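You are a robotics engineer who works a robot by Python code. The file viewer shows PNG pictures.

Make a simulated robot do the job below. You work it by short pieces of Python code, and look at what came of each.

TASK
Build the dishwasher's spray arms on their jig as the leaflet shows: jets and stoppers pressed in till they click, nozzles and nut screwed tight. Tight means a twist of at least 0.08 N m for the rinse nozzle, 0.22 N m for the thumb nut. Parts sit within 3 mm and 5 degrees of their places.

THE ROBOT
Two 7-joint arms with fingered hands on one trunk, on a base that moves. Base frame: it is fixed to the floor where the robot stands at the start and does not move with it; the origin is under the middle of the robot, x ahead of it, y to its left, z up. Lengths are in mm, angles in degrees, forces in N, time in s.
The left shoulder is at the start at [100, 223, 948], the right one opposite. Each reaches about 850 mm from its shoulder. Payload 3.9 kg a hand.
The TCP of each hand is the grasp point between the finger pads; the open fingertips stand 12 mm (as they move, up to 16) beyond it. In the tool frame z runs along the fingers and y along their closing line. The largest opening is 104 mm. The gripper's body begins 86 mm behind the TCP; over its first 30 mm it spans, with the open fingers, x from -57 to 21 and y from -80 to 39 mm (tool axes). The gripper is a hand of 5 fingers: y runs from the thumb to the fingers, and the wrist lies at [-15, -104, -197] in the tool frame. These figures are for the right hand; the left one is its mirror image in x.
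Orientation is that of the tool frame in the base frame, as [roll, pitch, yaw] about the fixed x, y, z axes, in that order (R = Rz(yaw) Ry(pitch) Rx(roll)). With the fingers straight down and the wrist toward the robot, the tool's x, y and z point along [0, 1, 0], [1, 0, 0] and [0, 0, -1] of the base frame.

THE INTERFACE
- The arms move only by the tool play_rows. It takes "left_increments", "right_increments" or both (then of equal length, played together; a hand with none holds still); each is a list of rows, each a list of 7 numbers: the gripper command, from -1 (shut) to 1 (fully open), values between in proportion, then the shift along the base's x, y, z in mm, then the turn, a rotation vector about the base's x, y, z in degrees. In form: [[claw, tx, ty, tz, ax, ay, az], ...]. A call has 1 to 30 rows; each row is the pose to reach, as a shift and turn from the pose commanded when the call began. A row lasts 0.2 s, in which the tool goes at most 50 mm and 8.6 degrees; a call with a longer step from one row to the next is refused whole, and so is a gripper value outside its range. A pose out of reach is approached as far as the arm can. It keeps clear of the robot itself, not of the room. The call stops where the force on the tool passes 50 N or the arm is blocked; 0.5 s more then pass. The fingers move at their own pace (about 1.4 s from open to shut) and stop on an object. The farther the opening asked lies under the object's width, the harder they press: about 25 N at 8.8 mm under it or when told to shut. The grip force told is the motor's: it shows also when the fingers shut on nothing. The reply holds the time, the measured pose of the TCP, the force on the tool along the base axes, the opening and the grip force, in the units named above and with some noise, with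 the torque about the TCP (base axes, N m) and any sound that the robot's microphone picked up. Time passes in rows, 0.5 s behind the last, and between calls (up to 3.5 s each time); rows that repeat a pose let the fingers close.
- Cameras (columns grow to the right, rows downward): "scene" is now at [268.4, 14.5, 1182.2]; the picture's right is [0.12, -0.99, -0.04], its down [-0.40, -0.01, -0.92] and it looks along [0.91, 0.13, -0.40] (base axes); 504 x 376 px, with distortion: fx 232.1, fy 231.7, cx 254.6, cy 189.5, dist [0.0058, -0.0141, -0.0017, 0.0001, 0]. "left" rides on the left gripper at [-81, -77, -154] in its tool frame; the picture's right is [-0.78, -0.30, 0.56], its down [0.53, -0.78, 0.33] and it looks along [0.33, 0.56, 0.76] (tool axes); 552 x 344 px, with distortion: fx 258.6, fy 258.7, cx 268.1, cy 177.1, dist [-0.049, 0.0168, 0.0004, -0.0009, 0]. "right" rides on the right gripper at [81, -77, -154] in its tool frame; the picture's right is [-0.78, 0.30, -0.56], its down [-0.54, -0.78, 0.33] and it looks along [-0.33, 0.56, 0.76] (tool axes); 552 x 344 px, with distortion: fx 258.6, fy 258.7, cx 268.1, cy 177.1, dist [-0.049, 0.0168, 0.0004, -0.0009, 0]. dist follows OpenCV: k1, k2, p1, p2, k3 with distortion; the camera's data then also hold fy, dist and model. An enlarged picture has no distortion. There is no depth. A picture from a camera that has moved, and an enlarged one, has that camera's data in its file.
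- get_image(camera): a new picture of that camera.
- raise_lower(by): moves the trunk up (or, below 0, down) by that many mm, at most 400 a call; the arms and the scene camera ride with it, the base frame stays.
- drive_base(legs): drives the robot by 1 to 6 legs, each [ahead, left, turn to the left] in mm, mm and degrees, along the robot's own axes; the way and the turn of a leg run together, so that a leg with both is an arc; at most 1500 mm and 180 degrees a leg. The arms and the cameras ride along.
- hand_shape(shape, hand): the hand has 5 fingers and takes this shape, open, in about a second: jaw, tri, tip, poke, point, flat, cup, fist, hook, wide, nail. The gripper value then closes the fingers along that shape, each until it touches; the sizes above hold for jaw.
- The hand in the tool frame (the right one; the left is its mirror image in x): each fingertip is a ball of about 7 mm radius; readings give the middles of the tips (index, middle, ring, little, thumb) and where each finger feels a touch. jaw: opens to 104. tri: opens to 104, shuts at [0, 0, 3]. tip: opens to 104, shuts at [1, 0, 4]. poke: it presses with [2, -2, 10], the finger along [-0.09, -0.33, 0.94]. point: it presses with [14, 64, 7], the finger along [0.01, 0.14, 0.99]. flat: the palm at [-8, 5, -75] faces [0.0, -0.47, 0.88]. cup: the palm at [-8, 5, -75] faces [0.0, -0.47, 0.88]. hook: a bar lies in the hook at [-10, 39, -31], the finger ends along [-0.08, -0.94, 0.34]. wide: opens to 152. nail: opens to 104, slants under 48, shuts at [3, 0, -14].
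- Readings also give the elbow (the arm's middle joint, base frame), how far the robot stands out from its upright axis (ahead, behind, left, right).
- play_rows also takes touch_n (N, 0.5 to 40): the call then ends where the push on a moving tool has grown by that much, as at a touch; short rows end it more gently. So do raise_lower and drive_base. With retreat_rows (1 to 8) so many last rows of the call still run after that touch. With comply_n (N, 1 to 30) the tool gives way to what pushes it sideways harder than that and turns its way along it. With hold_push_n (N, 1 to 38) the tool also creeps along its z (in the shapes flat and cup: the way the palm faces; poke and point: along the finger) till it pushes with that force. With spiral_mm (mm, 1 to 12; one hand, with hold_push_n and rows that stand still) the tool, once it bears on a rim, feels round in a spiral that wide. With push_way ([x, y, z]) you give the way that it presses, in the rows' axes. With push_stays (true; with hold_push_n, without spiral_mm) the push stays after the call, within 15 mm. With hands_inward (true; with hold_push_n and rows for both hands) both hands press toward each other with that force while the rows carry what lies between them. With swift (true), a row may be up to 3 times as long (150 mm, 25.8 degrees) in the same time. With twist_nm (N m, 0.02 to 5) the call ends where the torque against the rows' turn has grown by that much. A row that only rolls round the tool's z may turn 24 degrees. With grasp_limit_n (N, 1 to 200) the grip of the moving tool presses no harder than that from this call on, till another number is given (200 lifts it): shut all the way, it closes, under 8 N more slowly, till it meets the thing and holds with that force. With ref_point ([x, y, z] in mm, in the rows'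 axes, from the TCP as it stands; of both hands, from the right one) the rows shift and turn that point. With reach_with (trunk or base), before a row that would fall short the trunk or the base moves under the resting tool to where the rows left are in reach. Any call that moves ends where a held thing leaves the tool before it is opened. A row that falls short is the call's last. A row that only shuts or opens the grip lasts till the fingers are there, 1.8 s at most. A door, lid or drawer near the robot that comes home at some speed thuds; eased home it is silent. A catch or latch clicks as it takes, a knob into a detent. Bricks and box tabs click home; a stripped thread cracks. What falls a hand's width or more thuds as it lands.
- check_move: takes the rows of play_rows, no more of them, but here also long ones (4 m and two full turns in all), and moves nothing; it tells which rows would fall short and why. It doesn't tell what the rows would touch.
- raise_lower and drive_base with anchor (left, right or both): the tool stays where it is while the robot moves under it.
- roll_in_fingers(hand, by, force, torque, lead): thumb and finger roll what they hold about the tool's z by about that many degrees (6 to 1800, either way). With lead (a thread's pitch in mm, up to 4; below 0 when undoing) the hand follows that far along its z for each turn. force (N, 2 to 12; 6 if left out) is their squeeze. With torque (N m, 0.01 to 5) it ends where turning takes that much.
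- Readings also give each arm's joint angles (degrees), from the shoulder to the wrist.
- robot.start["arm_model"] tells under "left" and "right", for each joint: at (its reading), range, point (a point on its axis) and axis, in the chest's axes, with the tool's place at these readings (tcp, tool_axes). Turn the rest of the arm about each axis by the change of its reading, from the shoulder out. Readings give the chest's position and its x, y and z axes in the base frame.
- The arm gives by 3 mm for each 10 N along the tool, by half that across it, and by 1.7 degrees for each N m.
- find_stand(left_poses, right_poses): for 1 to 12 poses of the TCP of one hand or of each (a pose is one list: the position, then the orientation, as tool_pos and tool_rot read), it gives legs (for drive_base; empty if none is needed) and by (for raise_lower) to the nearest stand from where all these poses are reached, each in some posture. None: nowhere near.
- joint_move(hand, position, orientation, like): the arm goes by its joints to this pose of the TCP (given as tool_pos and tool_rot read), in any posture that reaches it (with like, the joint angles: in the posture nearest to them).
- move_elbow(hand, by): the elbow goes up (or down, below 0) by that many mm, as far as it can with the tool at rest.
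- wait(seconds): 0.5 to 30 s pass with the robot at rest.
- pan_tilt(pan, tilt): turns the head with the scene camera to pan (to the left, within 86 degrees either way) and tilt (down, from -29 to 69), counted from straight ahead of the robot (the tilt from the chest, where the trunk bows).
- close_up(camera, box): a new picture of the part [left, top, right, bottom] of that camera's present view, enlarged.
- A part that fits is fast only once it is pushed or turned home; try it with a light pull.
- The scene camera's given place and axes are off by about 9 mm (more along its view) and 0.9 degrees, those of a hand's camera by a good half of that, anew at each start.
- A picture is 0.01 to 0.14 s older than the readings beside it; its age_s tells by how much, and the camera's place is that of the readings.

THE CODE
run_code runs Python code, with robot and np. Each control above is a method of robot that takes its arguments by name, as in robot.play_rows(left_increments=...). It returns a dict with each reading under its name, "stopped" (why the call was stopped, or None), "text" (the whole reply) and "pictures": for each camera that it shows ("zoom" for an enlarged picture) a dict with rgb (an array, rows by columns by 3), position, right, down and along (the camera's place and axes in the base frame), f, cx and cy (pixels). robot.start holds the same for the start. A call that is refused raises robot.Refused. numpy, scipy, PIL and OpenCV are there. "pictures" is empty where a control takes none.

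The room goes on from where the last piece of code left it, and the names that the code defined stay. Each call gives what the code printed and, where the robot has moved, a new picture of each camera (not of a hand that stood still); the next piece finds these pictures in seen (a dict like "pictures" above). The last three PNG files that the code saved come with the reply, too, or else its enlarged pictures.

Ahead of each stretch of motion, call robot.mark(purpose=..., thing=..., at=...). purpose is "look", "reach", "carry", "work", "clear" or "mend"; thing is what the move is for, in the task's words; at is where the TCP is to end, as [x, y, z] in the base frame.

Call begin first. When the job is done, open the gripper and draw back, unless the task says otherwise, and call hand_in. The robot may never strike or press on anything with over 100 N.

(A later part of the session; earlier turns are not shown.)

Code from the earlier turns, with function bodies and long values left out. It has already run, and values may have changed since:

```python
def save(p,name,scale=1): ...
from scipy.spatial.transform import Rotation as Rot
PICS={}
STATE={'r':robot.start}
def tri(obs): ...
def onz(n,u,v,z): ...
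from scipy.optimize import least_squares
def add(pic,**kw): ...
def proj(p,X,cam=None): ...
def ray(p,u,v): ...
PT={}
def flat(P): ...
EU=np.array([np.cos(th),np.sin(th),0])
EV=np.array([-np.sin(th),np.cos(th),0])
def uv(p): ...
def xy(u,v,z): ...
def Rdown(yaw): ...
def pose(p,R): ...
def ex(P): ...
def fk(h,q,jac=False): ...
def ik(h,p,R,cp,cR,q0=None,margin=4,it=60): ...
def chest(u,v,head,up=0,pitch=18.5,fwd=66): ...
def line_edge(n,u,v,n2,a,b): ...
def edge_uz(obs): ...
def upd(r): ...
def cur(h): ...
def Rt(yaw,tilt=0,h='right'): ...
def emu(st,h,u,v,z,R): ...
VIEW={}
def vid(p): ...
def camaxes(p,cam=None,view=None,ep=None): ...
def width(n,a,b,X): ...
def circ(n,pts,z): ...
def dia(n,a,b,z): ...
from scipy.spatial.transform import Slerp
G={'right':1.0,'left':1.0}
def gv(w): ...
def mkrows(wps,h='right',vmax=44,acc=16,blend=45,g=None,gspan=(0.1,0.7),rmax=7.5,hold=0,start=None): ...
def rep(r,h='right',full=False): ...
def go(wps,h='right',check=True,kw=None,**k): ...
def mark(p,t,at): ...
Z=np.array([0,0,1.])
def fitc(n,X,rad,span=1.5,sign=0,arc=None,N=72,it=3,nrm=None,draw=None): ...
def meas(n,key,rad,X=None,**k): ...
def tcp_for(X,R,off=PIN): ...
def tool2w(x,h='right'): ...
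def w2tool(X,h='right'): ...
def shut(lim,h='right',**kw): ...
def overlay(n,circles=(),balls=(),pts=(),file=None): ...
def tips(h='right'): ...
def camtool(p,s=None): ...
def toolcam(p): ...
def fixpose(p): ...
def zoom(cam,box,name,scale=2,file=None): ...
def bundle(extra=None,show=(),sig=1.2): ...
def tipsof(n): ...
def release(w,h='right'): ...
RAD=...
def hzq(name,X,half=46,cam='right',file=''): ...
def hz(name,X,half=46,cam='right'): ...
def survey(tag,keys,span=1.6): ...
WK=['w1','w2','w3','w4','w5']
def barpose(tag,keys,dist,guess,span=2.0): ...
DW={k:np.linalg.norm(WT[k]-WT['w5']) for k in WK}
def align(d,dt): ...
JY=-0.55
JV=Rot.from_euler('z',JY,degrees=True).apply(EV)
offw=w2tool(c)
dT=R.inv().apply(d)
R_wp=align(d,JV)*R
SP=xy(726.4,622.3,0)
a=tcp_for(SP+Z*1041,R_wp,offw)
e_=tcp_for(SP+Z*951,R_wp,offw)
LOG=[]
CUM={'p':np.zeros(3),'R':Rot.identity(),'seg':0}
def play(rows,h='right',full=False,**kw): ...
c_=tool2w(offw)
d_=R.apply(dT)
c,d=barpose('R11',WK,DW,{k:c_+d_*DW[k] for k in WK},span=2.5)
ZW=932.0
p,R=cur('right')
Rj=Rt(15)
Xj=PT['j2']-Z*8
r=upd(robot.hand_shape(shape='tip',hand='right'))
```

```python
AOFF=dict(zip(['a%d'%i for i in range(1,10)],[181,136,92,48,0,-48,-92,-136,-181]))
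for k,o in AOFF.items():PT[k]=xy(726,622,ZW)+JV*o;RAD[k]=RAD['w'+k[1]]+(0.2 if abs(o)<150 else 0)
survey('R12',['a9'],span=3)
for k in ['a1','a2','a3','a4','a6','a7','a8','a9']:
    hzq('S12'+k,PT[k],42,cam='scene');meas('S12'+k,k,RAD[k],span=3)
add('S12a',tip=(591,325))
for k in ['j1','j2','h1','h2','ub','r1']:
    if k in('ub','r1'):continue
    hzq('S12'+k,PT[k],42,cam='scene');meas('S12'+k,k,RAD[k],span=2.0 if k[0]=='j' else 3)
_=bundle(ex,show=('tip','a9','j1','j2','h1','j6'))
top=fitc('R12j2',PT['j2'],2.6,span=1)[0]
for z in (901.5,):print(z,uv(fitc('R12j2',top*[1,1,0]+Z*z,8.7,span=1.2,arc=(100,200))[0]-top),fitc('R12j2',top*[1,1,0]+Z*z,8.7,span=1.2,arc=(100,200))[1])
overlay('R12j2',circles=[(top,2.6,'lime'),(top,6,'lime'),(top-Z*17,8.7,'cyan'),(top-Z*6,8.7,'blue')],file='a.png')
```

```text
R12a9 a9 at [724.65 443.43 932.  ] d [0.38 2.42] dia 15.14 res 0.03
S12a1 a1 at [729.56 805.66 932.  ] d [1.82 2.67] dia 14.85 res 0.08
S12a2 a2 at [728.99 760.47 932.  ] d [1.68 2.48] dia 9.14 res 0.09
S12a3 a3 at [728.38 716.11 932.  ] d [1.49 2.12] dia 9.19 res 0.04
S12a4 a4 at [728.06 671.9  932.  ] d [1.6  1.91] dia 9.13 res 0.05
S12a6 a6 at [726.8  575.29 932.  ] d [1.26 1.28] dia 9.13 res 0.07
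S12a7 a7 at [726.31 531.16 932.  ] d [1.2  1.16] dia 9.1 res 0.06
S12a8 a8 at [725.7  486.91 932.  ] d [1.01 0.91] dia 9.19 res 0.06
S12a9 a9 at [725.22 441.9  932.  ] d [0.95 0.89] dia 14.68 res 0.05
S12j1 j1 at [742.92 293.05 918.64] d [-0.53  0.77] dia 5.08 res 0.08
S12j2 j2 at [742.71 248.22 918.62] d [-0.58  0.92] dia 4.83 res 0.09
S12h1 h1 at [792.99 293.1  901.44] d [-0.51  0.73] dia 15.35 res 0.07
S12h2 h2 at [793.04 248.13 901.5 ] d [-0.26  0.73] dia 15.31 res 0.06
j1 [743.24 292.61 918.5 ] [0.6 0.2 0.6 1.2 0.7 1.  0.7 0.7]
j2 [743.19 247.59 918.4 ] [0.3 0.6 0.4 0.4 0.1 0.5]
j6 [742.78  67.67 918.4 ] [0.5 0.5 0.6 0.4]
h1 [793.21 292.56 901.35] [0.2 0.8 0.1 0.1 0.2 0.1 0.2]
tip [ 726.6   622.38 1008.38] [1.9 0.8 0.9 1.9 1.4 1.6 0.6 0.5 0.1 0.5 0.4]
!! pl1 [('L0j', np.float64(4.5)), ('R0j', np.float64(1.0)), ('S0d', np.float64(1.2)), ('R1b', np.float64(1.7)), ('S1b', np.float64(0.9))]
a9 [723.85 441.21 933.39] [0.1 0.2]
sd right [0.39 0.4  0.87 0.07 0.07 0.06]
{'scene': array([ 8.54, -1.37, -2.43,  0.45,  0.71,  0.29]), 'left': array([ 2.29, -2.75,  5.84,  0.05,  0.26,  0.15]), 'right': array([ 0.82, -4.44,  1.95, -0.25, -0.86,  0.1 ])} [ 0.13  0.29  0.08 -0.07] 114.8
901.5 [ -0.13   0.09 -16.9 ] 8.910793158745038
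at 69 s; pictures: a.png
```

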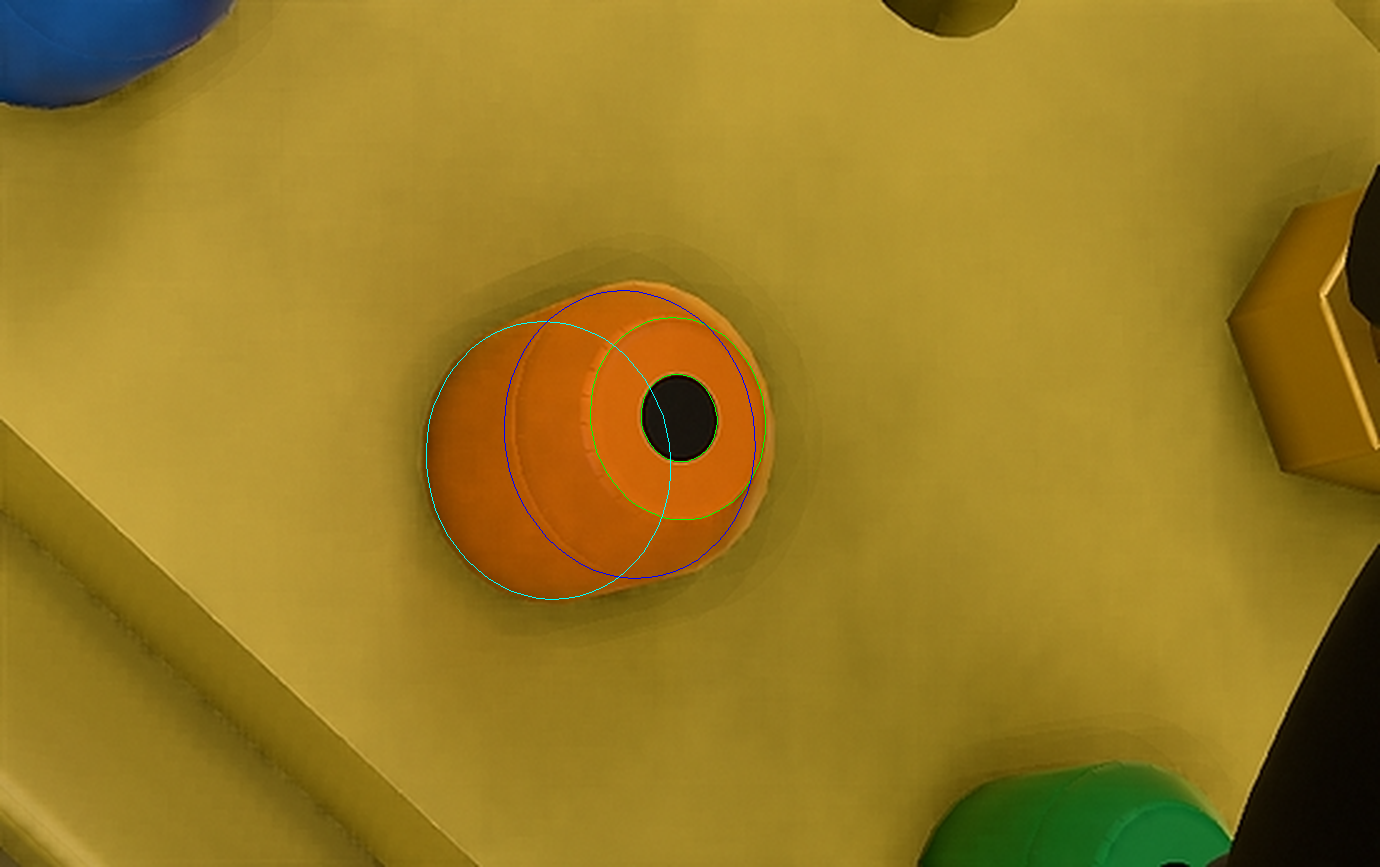

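```python
PIN=np.array([0,0,4.0])
def raw(n):
    return VIEW.pop(vid(PICS[n]),None)
def look(tag,X,rad,span=1.5,half=50,file='',**k):
    hzq(tag,X,half,file=file);v=raw(tag);Y,r_,e=fitc(tag,X,rad,span=span,**k)
    if v is not None:VIEW[vid(PICS[tag])]=v
    print(' ',tag,uv(Y),'d',uv(Y-X)[:2],'dia',round(2*r_,2),'res',round(e,2));return Y
def grasp(top,depth,R,w,lim=200,what='jet'):
    T=tcp_for(top-Z*depth,R);mark('reach',what,T)
    go([(T,R)],vmax=12,acc=5,g=gv(w),gspan=(0,0.55),hold=1,check=False)
    print('  pinch off',uv(top-Z*depth-tool2w(PIN)))
    return shut(lim)
top=look('R13',PT['j2'],2.6,span=1.4)
r=grasp(top,7.5,Rj,31,what='orange jet')
top2=look('R13b',top,2.6,span=1.6,file=None);offj=w2tool(top2);print('top in tool',offj)
```

```text
R13 [743.25 248.34 918.4 ] d [0.05 0.75] dia 5.2 res 0.03
t=73.3 uvz [742.45 248.93 915.1 ] rot [179.9, 0.0, 93.4] F [-0.6, 0.5, 0.7] T [0.03, 0.04, -0.03] gap 29.6 gf 0.0 stop: None {"right joints allow a turn about the tool's z of": [120.0, -210.0]}
  tips [0.2, 22.8, 4.0] [0.4, -22.9, 3.4] q [103.5, 97.2, -99.2, 127.5, 61.0, -64.4, 50.3] elbow [ 472.41  -39.42 1114.8 ] chest [276.1, 385.0, 1121.3]
  pinch off [ 0.79 -0.59 -0.2 ]
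t=74.8 uvz [742.45 248.93 915.  ] rot [179.9, 0.1, 93.4] F [1.5, 0.6, -0.2] T [0.02, 0.01, 0.0] gap 12.7 gf 11.3 stop: None {'left_mean force': [-0.05, -0.08, 0.07], 'right_mean force': [0.44, 0.01, 0.3], 'right_touch': [[-0.4, 8.4, 3.6], None, None, None, [-0.1, -10.5, 2.3]], "right joints allow a turn about the tool's z of": [120.0, -210.0]}
  tips [0.8, 11.6, 4.1] [0.2, -15.0, 2.6] q [103.5, 97.2, -99.2, 127.5, 61.0, -64.3, 50.2] elbow [ 472.41  -39.42 1114.8 ] chest [276.1, 385.0, 1121.3]
  R13b [743.59 247.26 918.4 ] d [ 0.34 -1.08] dia 8.63 res 0.2
top in tool [-1.92  0.67 -3.4 ]
at 75 s; pictures: scene, right, R13b.png
```

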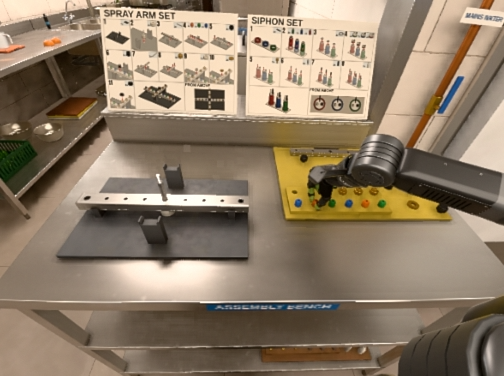

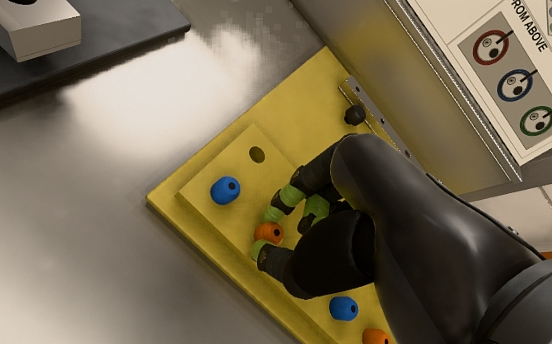

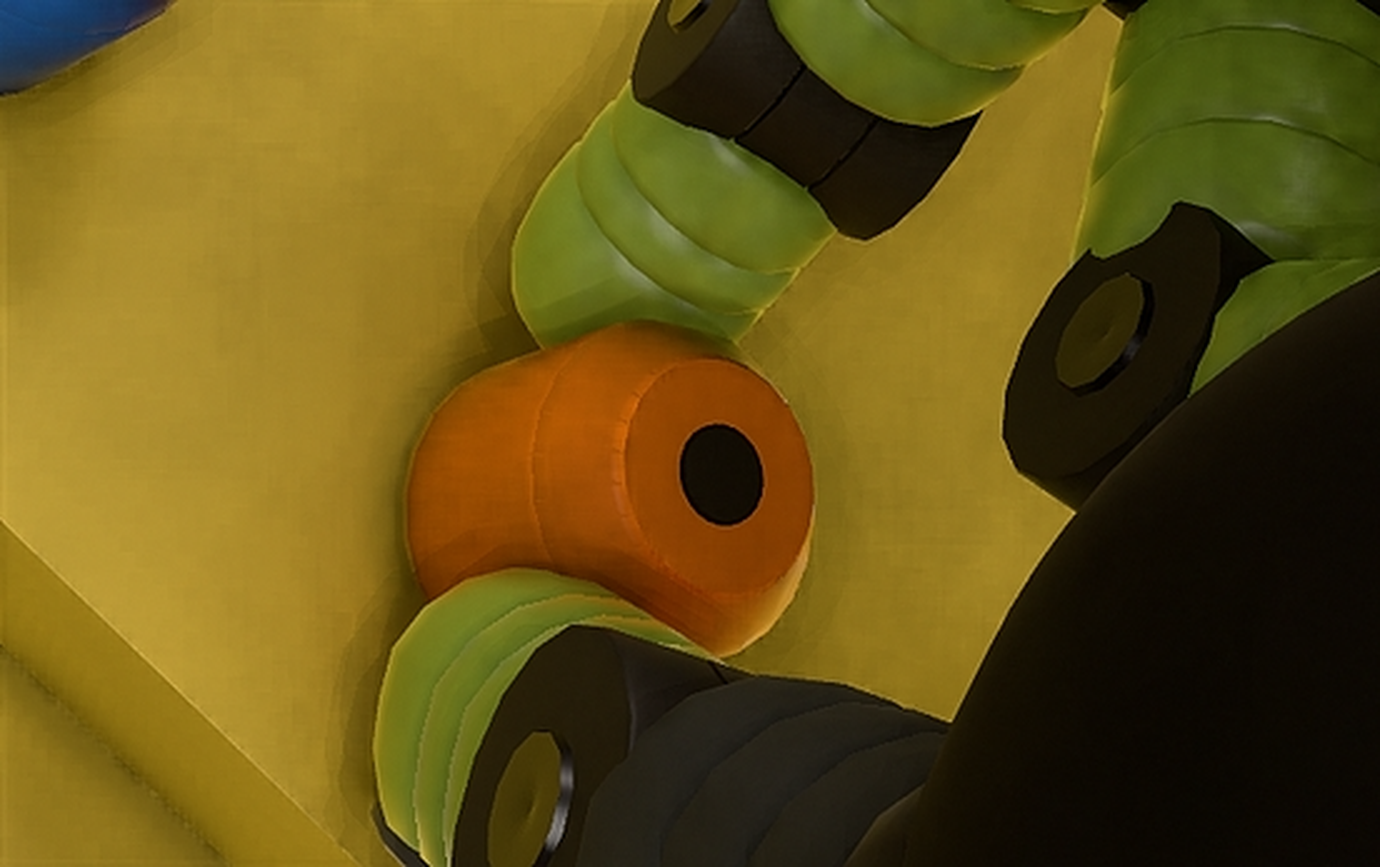

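```python
from scipy import ndimage as ndi
def darkdot(n,X,rmm=5,thr=45):
    p=PICS[n];s=p['scale'];img=np.asarray(p['rgb'],float);c=(proj(p,X)+0.5)/s-0.5;pxmm=p['f']/np.linalg.norm(X-p['position'])
    m=img.max(2);yy,xx=np.mgrid[:m.shape[0],:m.shape[1]];near=np.hypot(xx-c[0],yy-c[1])<rmm*pxmm
    t=(np.percentile(m[near],5)+np.percentile(m[near],75))/2
    lab,N=ndi.label(m<t);best=None
    for i in np.unique(lab[near]):
        if i==0:continue
        a=lab==i;A=a.sum()/pxmm**2
        if 0.8<A<32:
            q=np.array([xx[a].mean(),yy[a].mean()]);sc=np.linalg.norm(q-c)/pxmm-A*0.3
            if best is None or sc<best[0]:best=(sc,q)
    return (best[1]+0.5)*s-0.5
q=darkdot('R13b',top);print(q);top2=onz('R13b',*q,918.4);print(uv(top2),w2tool(top2))
overlay('R13b',circles=[(top2,2.6,'lime'),(top2,6,'lime'),(top2-Z*17,9,'cyan'),(top2-Z*5,9,'blue')],balls=tips(),file='a.png')
hz('S13',top,42,cam='scene');
```

```text
[720.96 474.59]
[742.75 245.56 918.4 ] [-3.34 -0.58 -3.4 ]
at 75 s; pictures: a.png, S13.png
```

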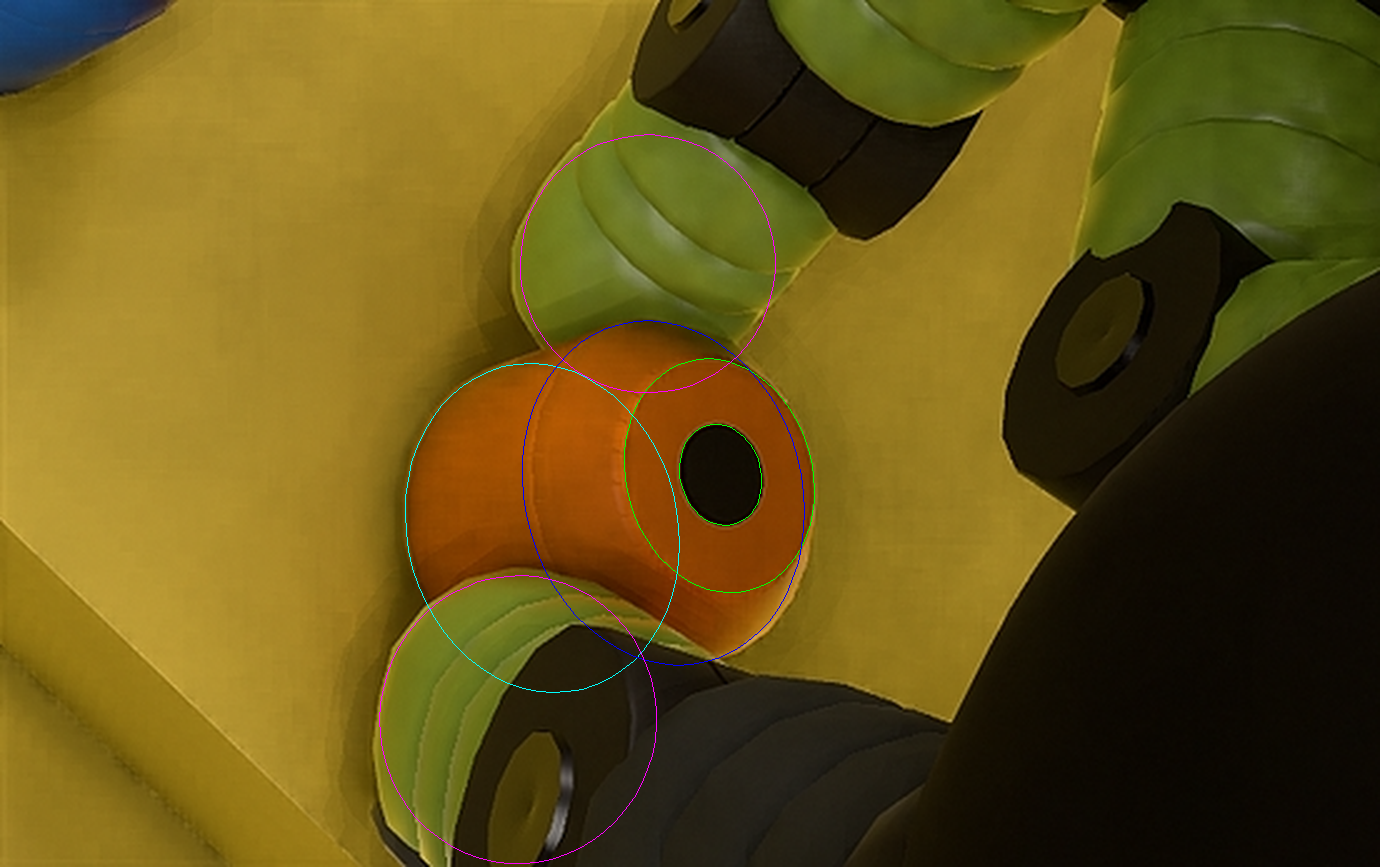

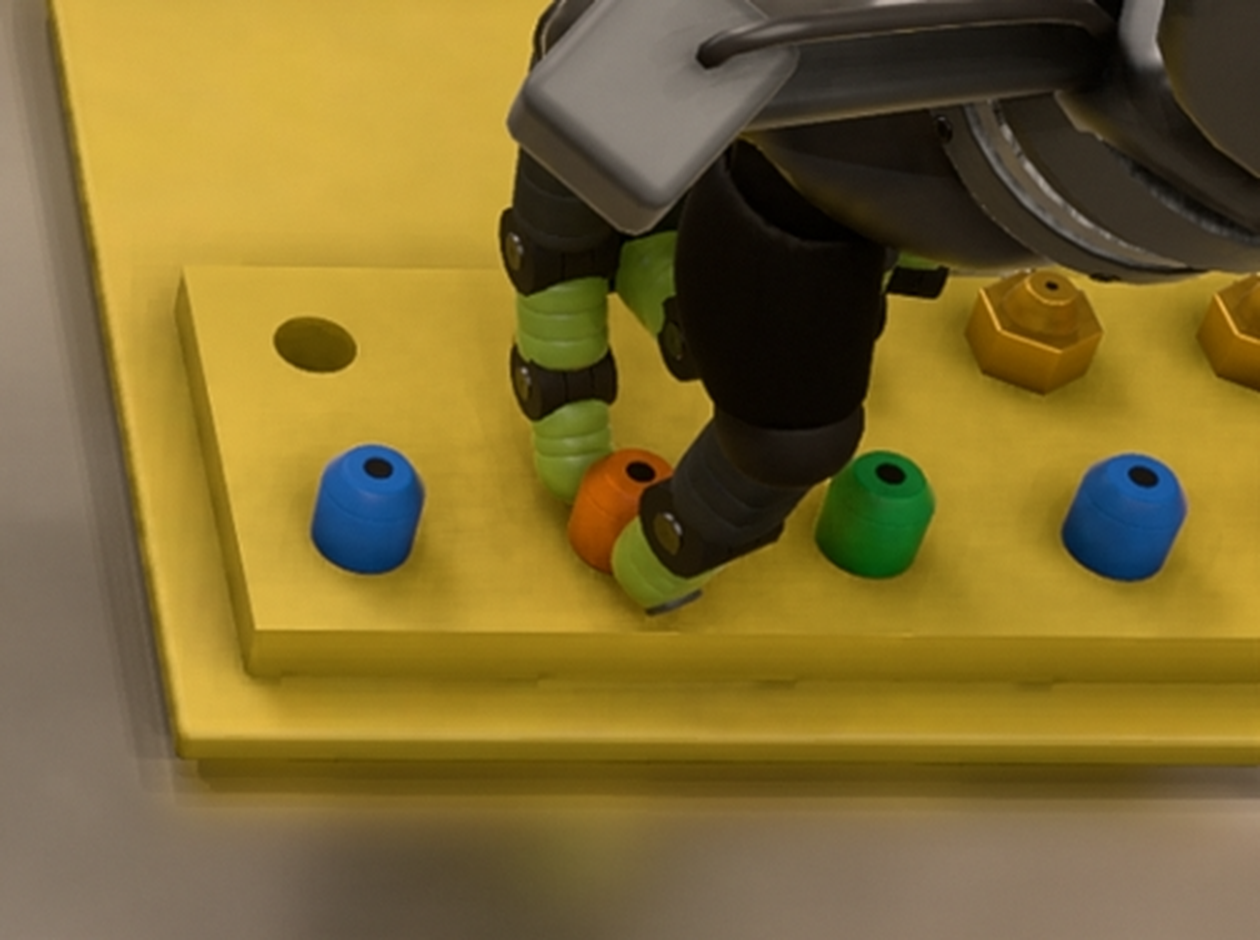

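```python
for k in ('j1','j4'):
    hzq('R14'+k,PT[k],50);q=darkdot('R14'+k,PT[k]);print(k,uv(onz('R14'+k,*q,PT[k][2])-PT[k]))
look('R14h1',PT['h1'],7.7,span=3);look('R14a9',PT['a9'],7.5,span=3)
for n in ['R12j1','R13','R13b','R14j1','R14h1','R14a9']:
    p=PICS[n];print(n,uv(p['given'][0]-p['position']),p['age_s'])
g=robot.get_image(camera='right');print({k:v for k,v in g.items() if k!='pictures'})
```

```text
j1 [ 0.   -1.03  0.  ]
j4 [ 0.19 -1.25  0.  ]
  R14h1 [793.36 291.59 901.35] d [ 0.15 -0.97] dia 15.57 res 0.03
  R14a9 [723.94 440.24 933.39] d [ 0.09 -0.97] dia 13.99 res 0.19
R12j1 [ 0.27 -1.52  0.48] 0.131
R13 [ 0.34 -1.4   0.48] 0.127
R13b [ 0.1  -0.23  0.18] 0.102
R14j1 [ 0.1  -0.23  0.18] 0.102
R14h1 [ 0.1  -0.23  0.18] 0.102
R14a9 [ 0.1  -0.23  0.18] 0.102
{'stopped': None, 'text': 'taken', 'taken': ''}
at 75 s; pictures: 335_zoom.png, 337_zoom.png, 339_zoom.png
```

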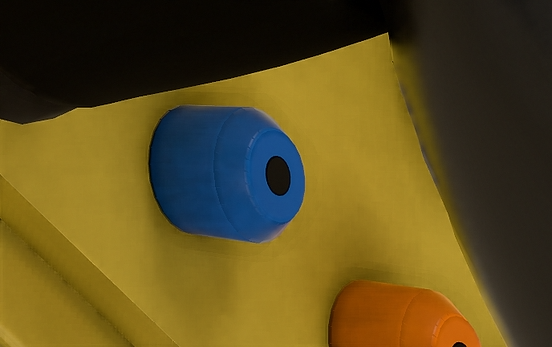

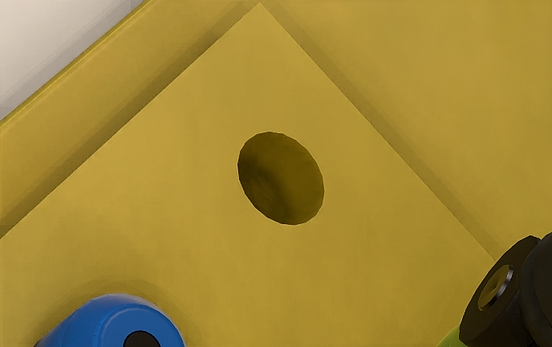

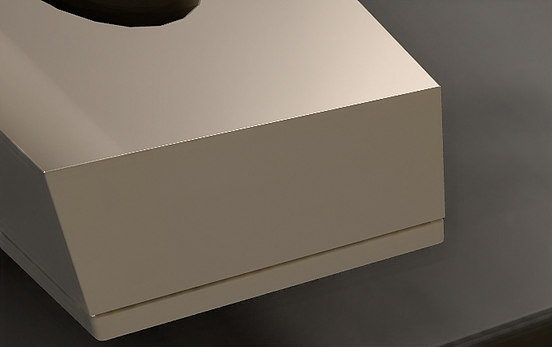

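```python
def seetop(tag,X,z=None,file=''):
    hzq(tag,X,50,file=file);v=raw(tag);Y=onz(tag,*darkdot(tag,X),X[2] if z is None else z);print(' ',tag,uv(Y),'tool',w2tool(Y));return Y
d=(top2-tool2w(PIN))*[1,1,0];print(uv(d))
mark('mend','orange jet',cur('right')[0]+d)
r=play([[gv(27),0,0,0,0,0,0],[gv(27),*map(float,d),0,0,0],[gv(27),*map(float,d),0,0,0]],full=True)
top3=seetop('R15',top2)
hzq('R15j1',PT['j1'],50);print(uv(onz('R15j1',*darkdot('R15j1',PT['j1']),PT['j1'][2])-PT['j1']))
for l in LOG[-5:]:print(l)
```

```text
[ 0.3  -3.37  0.  ]
t=76.4 uvz [744.02 245.27 915.  ] rot [179.9, 0.0, 93.4] F [0.6, 0.9, 0.2] T [0.01, 0.0, -0.01] gap 28.7 gf 0.0 stop: None {"right joints allow a turn about the tool's z of": [120.0, -210.0]}
  tips [-0.5, 21.0, 3.8] [-0.1, -21.4, 2.9] q [103.4, 97.7, -99.0, 127.1, 61.4, -64.0, 49.4] elbow [ 471.28  -40.88 1111.5 ] chest [276.0, 384.9, 1121.3]
  R15 [742.78 244.95 918.4 ] tool [ 0.01 -1.28 -3.4 ]
[ 0.39 -1.79  0.  ]
(0, 59.4, array([727.09, 609.1 , 951.  ]), array([0., 0., 0.]), array([-179.9,  -21.4,   80.6]))
(0, 62.0, array([726.63, 608.87, 949.28]), array([  16.21, -361.8 ,   27.42]), array([-179.98,  -21.4 ,   80.81]))
(0, 73.3, array([725.61, 610.02, 949.17]), array([  0.63,   0.7 , -39.5 ]), array([179.82, -21.3 ,  80.81]))
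(0, 74.8, array([725.61, 610.02, 949.07]), array([0., 0., 0.]), array([179.82, -21.2 ,  80.81]))
(0, 76.4, array([726.88, 609.73, 949.07]), array([ 0.3 , -3.37,  0.  ]), array([179.82, -21.3 ,  80.81]))
at 76 s; pictures: scene, right, 343_zoom.png, 345_zoom.png
```

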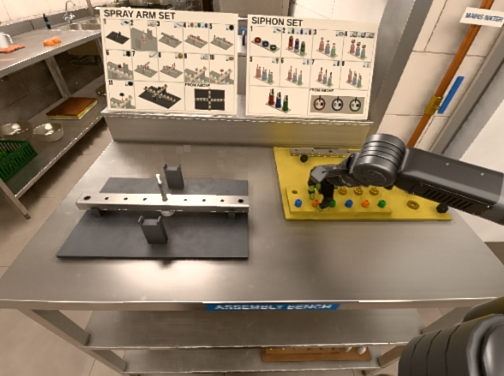

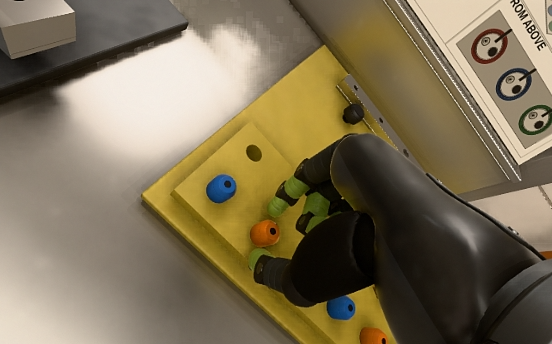

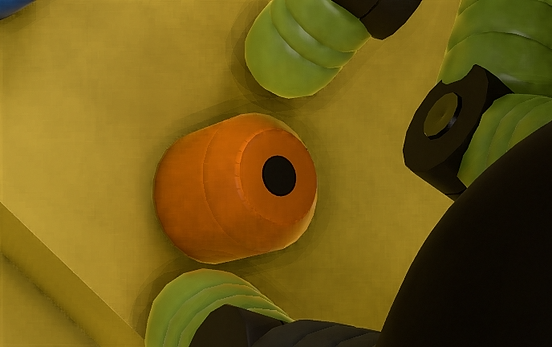

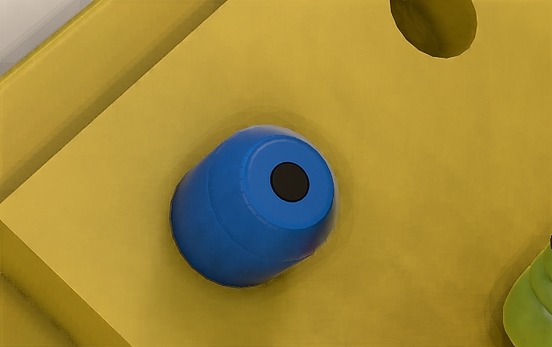

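```python
mark('reach','orange jet',cur('right')[0])
r=play([[-1,0,0,0,0,0,0]]*2,full=True,grasp_limit_n=200)
top2=seetop('R16',top3);offj=w2tool(top2)
overlay('R16',circles=[(top2,2.6,'lime'),(top2,6,'lime'),(top2-Z*17,9,'cyan'),(top2-Z*5,9,'blue')],balls=tips(),file='a.png')
```

```text
t=77.8 uvz [744.45 245.16 914.9 ] rot [179.9, 0.1, 93.4] F [0.2, 0.8, -0.9] T [0.01, 0.01, 0.0] gap 12.1 gf 24.8 stop: None {'left_mean force': [-0.24, -0.07, 0.2], 'right_mean force': [0.45, -0.2, 0.1], 'right_touch': [[1.7, 8.3, 4.2], None, None, None, [1.2, -10.5, 1.3]], "right joints allow a turn about the tool's z of": [120.0, -210.0]}
  tips [1.6, 12.5, 3.8] [-0.4, -14.1, 2.6] q [103.4, 97.7, -99.1, 127.1, 61.4, -64.0, 49.4] elbow [ 471.28  -40.88 1111.5 ] chest [276.2, 384.9, 1121.3]
  R16 [743.25 246.73 918.4 ] tool [ 1.83 -0.74 -3.5 ]
at 78 s; pictures: scene, right, a.png
```

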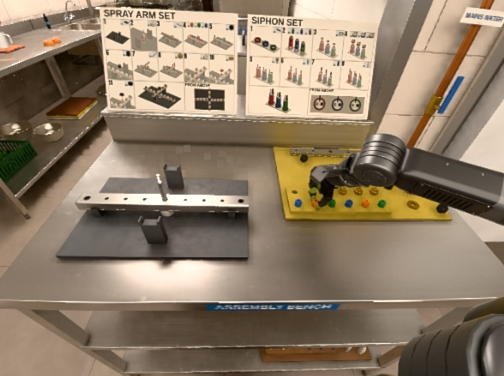

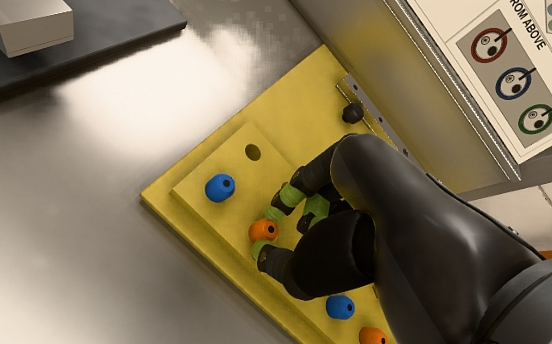

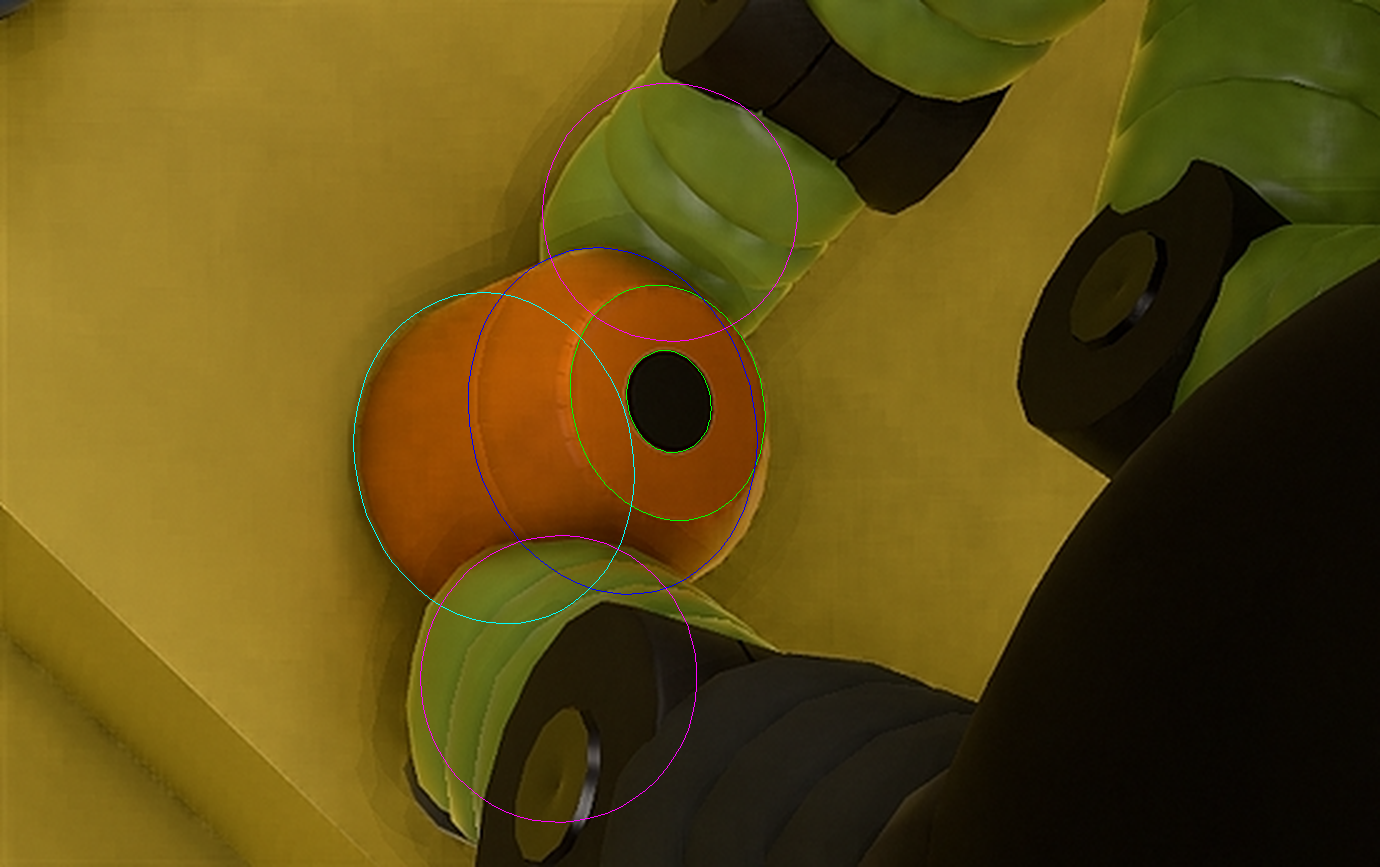

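```python
ZW=932.6
for k,o in AOFF.items():PT[k]=xy(726.3,622.2,ZW)+Rot.from_euler('z',-0.68,degrees=True).apply(EV)*o
def carry(key,R1,off,h_top,what,lift=34,apex=1052):
    p,R=cur('right');T=tcp_for(PT[key]+Z*h_top,R1,off);a,b=uv(p),uv(T);mark('carry',what,T-Z*20)
    if b[1]>600:
        wp=[(p+Z*(lift+25),R,25),(xy((a[0]+b[0])/2,min(540,b[1]-110),apex),Slerp([0,1],Rot.concatenate([R,R1]))(0.7),90),(xy(b[0],b[1],apex-4),R1,42),(T,R1)]
    else:
        zz=max(b[2]+22,a[2]+lift+25);wp=[(p*[1,1,0]+Z*zz,R,max(20,zz-a[2]-lift)),(xy(b[0],b[1],zz),R1,22),(T,R1)]
    return go(wp,hold=2)
Rp=Rt(40)
r=carry('a2',Rp,offj,38,'orange jet')
def jetcheck(tag,off,keys):
    top=seetop(tag,tool2w(off));hs={}
    for k in keys:hs[k]=look(tag+k,PT[k],RAD[k],span=2.5)
    hzq(tag+'v',top-Z*18,62,file='');overlay(tag+'v',circles=[(top,2.6,'lime'),(top-Z*17,9,'cyan'),(top-Z*5,9,'blue')]+[(h,RAD[k],'red') for k,h in hs.items()],file='a.png')
    return top,hs
top,hs=jetcheck('R17',offj,['a2','a1']);hz('S17',top-Z*20,42,cam='scene');
```

```text
t=82.6 uvz [730.4  758.78 967.3 ] rot [-179.9, -0.3, 118.3] F [0.2, -0.2, -0.2] T [0.01, -0.07, -0.01] gap 11.3 gf 25.0 stop: None {'left_mean force': [-0.01, -0.05, -0.1], 'right_mean force': [-0.02, -0.08, -0.15], 'right_touch': [[0.8, 8.3, 4.3], None, None, None, [1.3, -9.1, 2.3]], "right joints allow a turn about the tool's z of": [70.0, -80.0]}
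  tips [1.7, 10.8, 4.1] [-0.4, -14.1, 2.6] q [100.9, 10.8, -91.5, 71.8, 66.4, -68.1, 55.1] elbow [ 636.47  375.06 1157.1 ] chest [277.1, 387.2, 1124.4]
  R17 [728.86 759.69 970.82] tool [ 1.7  -0.61 -3.51]
  R17a2 [729.33 757.4  932.6 ] d [ 1.42 -0.79] dia 9.5 res 0.03
  R17a1 [729.84 802.53 932.6 ] d [ 1.4  -0.66] dia 15.04 res 0.03
at 83 s; pictures: scene, right, a.png, S17.png
```

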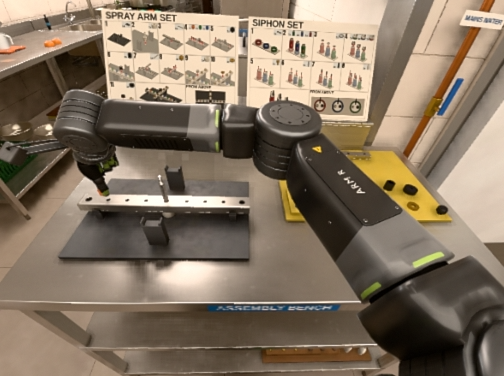

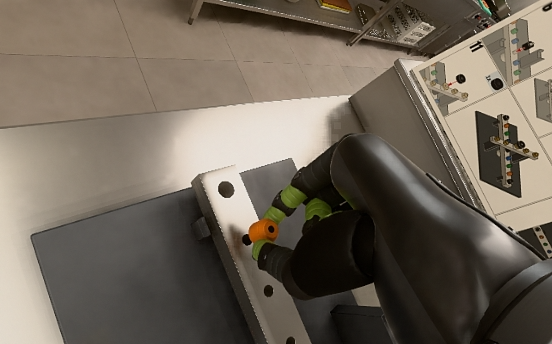

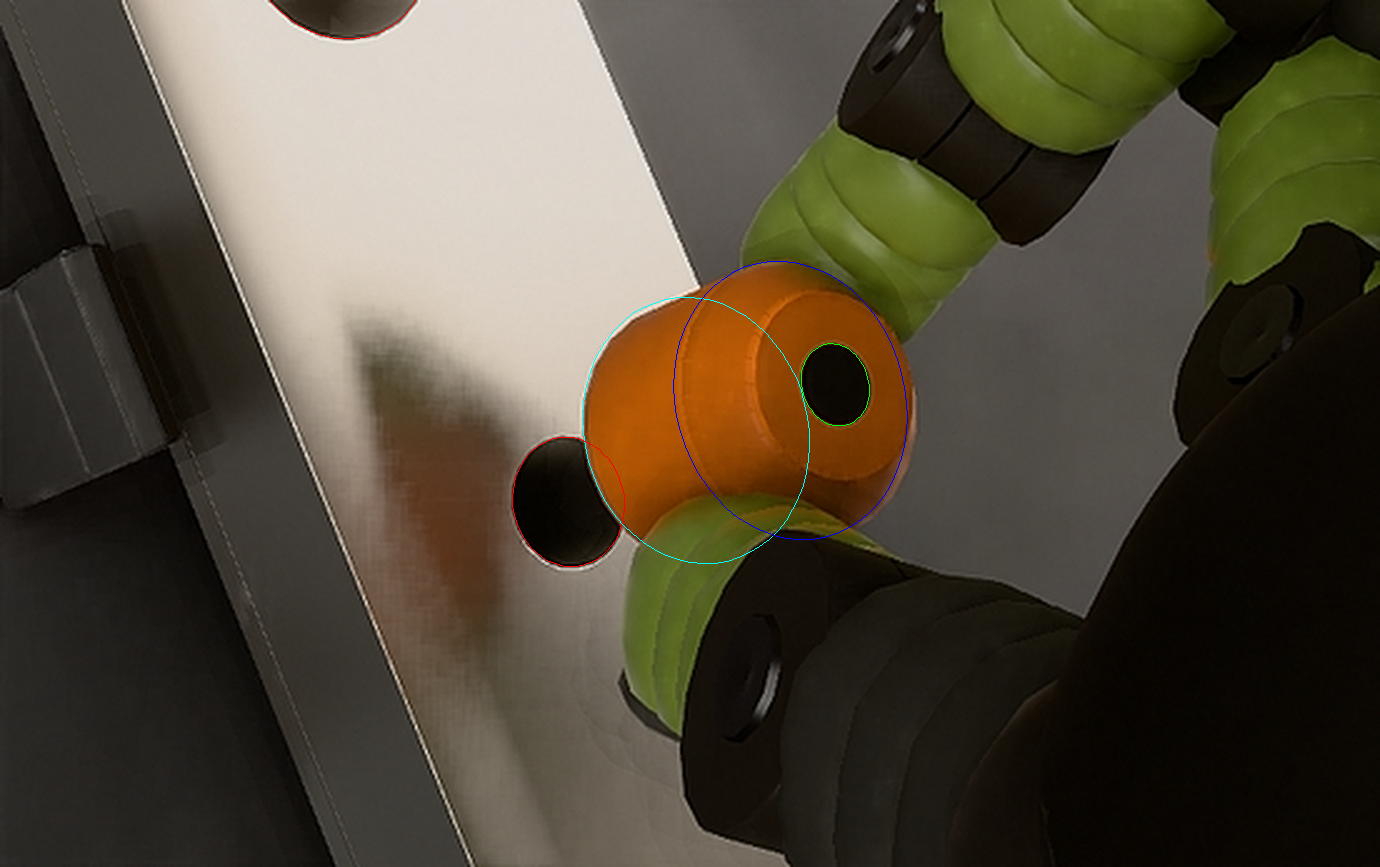

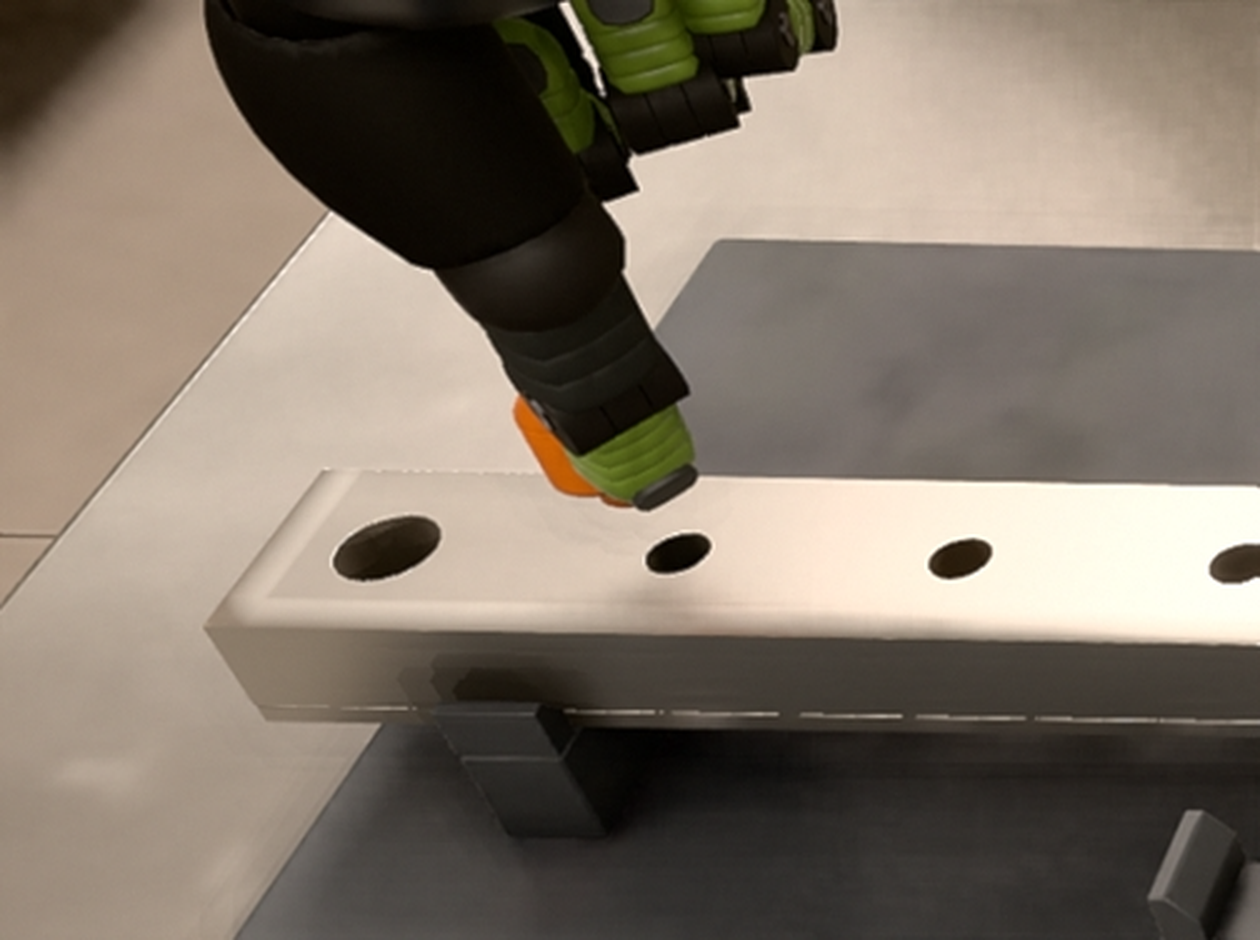

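```python
def linefit(tag,keys,offs,z0,span=2.2,wz=0.5,quiet=False):
    obs=[]
    for k in keys:
        hzq(tag+k,PT[k],50);raw(tag+k);X,rad,e=fitc(tag+k,PT[k],RAD[k],span=span)
        if e<0.12 and abs(rad-RAD[k])<0.45:obs.append((tag+k,proj(tag+k,X),offs[k]))
        else:print('  skip',k,round(rad,2),round(e,2))
    k0,k1=max(offs,key=offs.get),min(offs,key=offs.get);d0=PT[k0]-PT[k1];d0[2]=0;d0/=np.linalg.norm(d0);c0=PT[k0]-d0*offs[k0];c0[2]=z0
    def un(x):return c0+x[:3],Rot.from_euler('z',x[3],degrees=True).apply(d0)
    def f(x):
        c,d=un(x);return np.concatenate([(proj(n,c+d*s)-q)/1.5 for n,q,s in obs]+[[x[2]/1.2,x[3]/0.2,x[0]/3,x[1]/3]])
    s=least_squares(f,np.zeros(4));c,d=un(s.x);print('  line shift',uv(s.x[:3]),'turn',round(s.x[3],2),'n',len(obs),'res',np.abs(s.fun[:-4]).max().round(1))
    return {k:c+d*o for k,o in offs.items()}
H=linefit('R17',['a1','a2','a3','a4'],AOFF,ZW);offj=w2tool(top)
d=H['a2']+Z*28-top;print(uv(d))
p,R=cur('right');r=go([(p+d,R)],vmax=6,acc=3,hold=2,check=False)
H=linefit('R18',['a1','a3','a4'],AOFF,ZW);top=seetop('R18',tool2w(offj));print('to go',uv(H['a2']+Z*17-top))
hz('S18',top-Z*20,42,cam='scene');
```

```text
line shift [ 0.81 -0.73  0.57] turn -0.09 n 4 res 0.5
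[ 0.09 -2.23 -9.65]
t=83.8 uvz [729.32 756.11 958.4 ] rot [-179.9, -0.3, 118.3] F [0.4, -0.5, 0.1] T [0.0, 0.0, -0.01] gap 11.4 gf 24.8 stop: None {'left_mean force': [0.09, -0.04, 0.17], 'right_mean force': [0.01, 0.3, -0.57], 'right_touch': [[1.1, 8.0, 3.6], None, None, None, [5.0, -9.3, 2.4]], "right joints allow a turn about the tool's z of": [70.0, -80.0]}
  tips [1.7, 10.8, 4.1] [2.9, -14.1, 1.3] q [100.0, 11.4, -91.9, 72.7, 65.5, -67.6, 55.8] elbow [ 636.8   372.47 1151.3 ] chest [277.1, 387.2, 1124.4]
  line shift [-0.25 -0.34  1.18] turn -0.04 n 3 res 0.2
  R18 [727.15 758.24 961.92] tool [ 3.05 -0.3  -3.5 ]
to go [  0.62  -0.39 -11.13]
at 84 s; pictures: scene, right, S18.png
```

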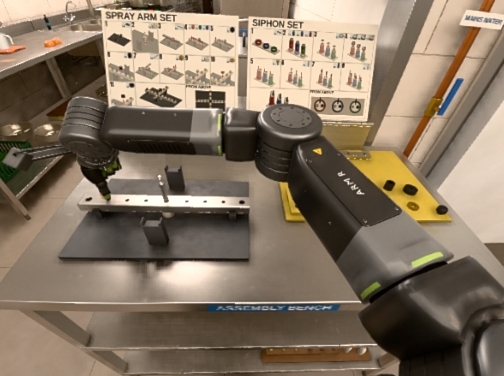

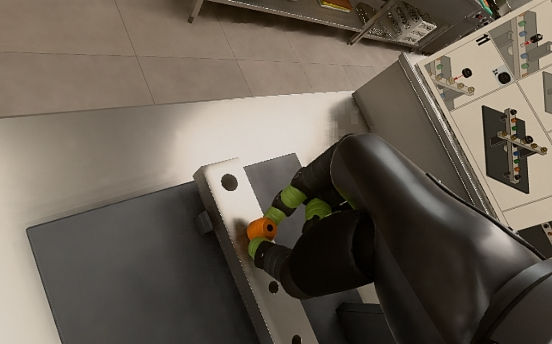

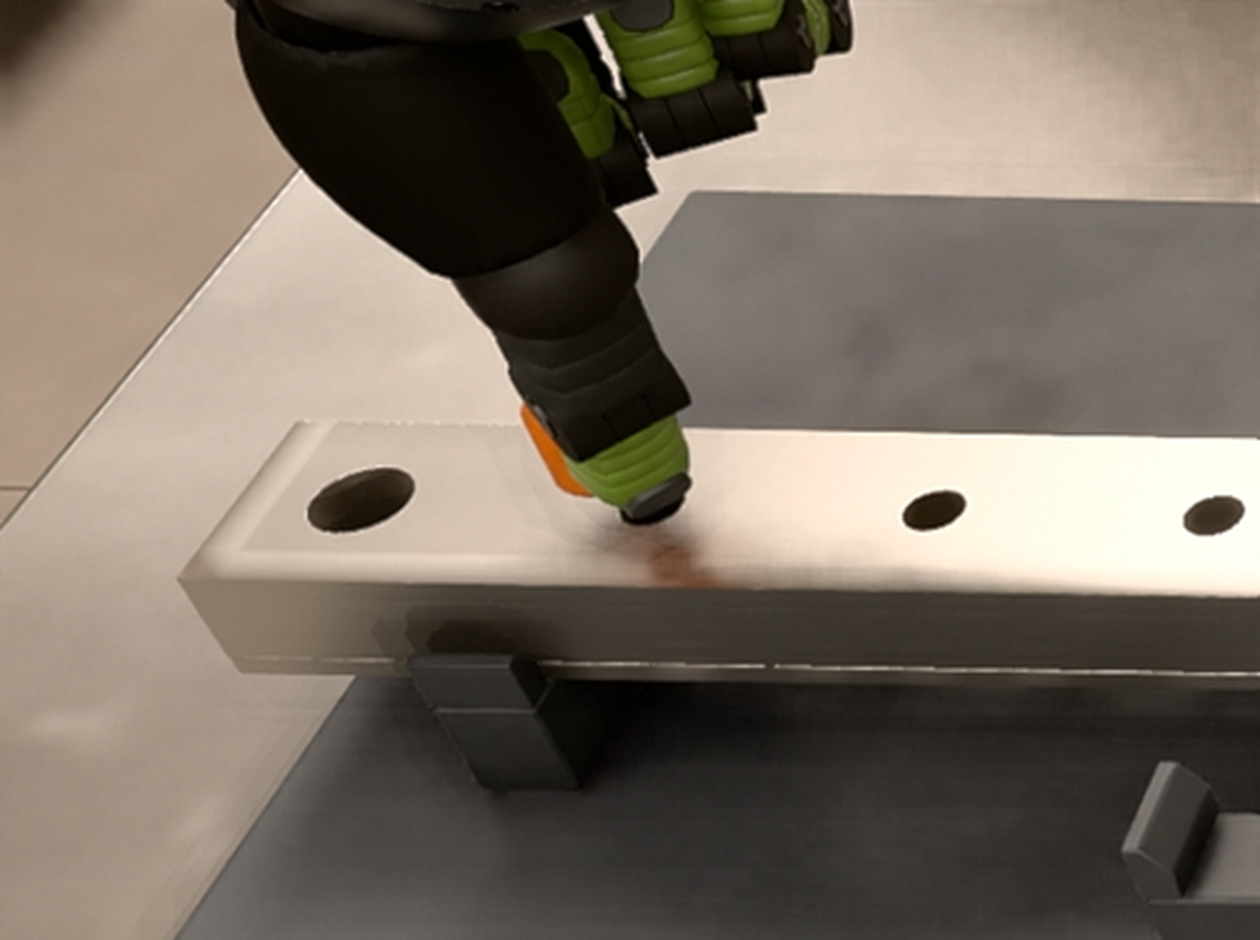

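```python
top=seetop('R19',top);d=H['a2']+Z*17-top;print(uv(d))
p,R=cur('right');mark('work','orange jet',p+d)
dl=d*[1,1,0]
rows=[[-1,*map(float,dl-Z*z),0,0,0] for z in (1,3,5,7,9,11,12.5,14,15)]
r=play(rows,full=True,touch_n=8,grasp_limit_n=18)
H=linefit('R20',['a1','a3','a4'],AOFF,ZW);offj=w2tool(top,'right') if False else offj
top=seetop('R20',H['a2']+Z*20,z=tool2w([0,0,-3.5])[2]);print('to go',uv(H['a2']+Z*17-top))
hzq('R20v',top-Z*10,55);overlay('R20v',circles=[(H['a2']+Z*17,2.6,'lime'),(H['a2'],9,'cyan'),(H['a2']+Z*12,9,'blue')],file='a.png')
```

```text
R19 [727.15 758.24 961.92] tool [ 3.05 -0.3  -3.5 ]
[  0.61  -0.4  -11.13]
t=86.1 uvz [730.15 755.56 945.9 ] rot [179.8, -0.4, 118.5] F [1.7, 2.2, 4.8] T [0.08, -0.05, 0.0] gap 13.4 gf 18.0 stop: None {'right_touch': [[2.7, 8.7, 5.5], None, None, None, [1.8, -8.7, 1.4]], "right joints allow a turn about the tool's z of": [70.0, -80.0], 'heard': 'snap'}
  tips [0.7, 12.3, 4.2] [0.5, -15.0, 1.4] q [100.0, 11.6, -93.7, 73.3, 65.2, -65.8, 57.1] elbow [ 640.3   371.36 1149.5 ] chest [277.4, 386.8, 1123.5]
  line shift [ 0.57 -1.51  0.53] turn 0.33 n 3 res 0.4
  R20 [728.43 756.54 949.4 ] tool [ 1.88 -0.67 -3.49]
to go [-0.73  0.15  0.73]
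at 86 s; pictures: scene, right, a.png
```

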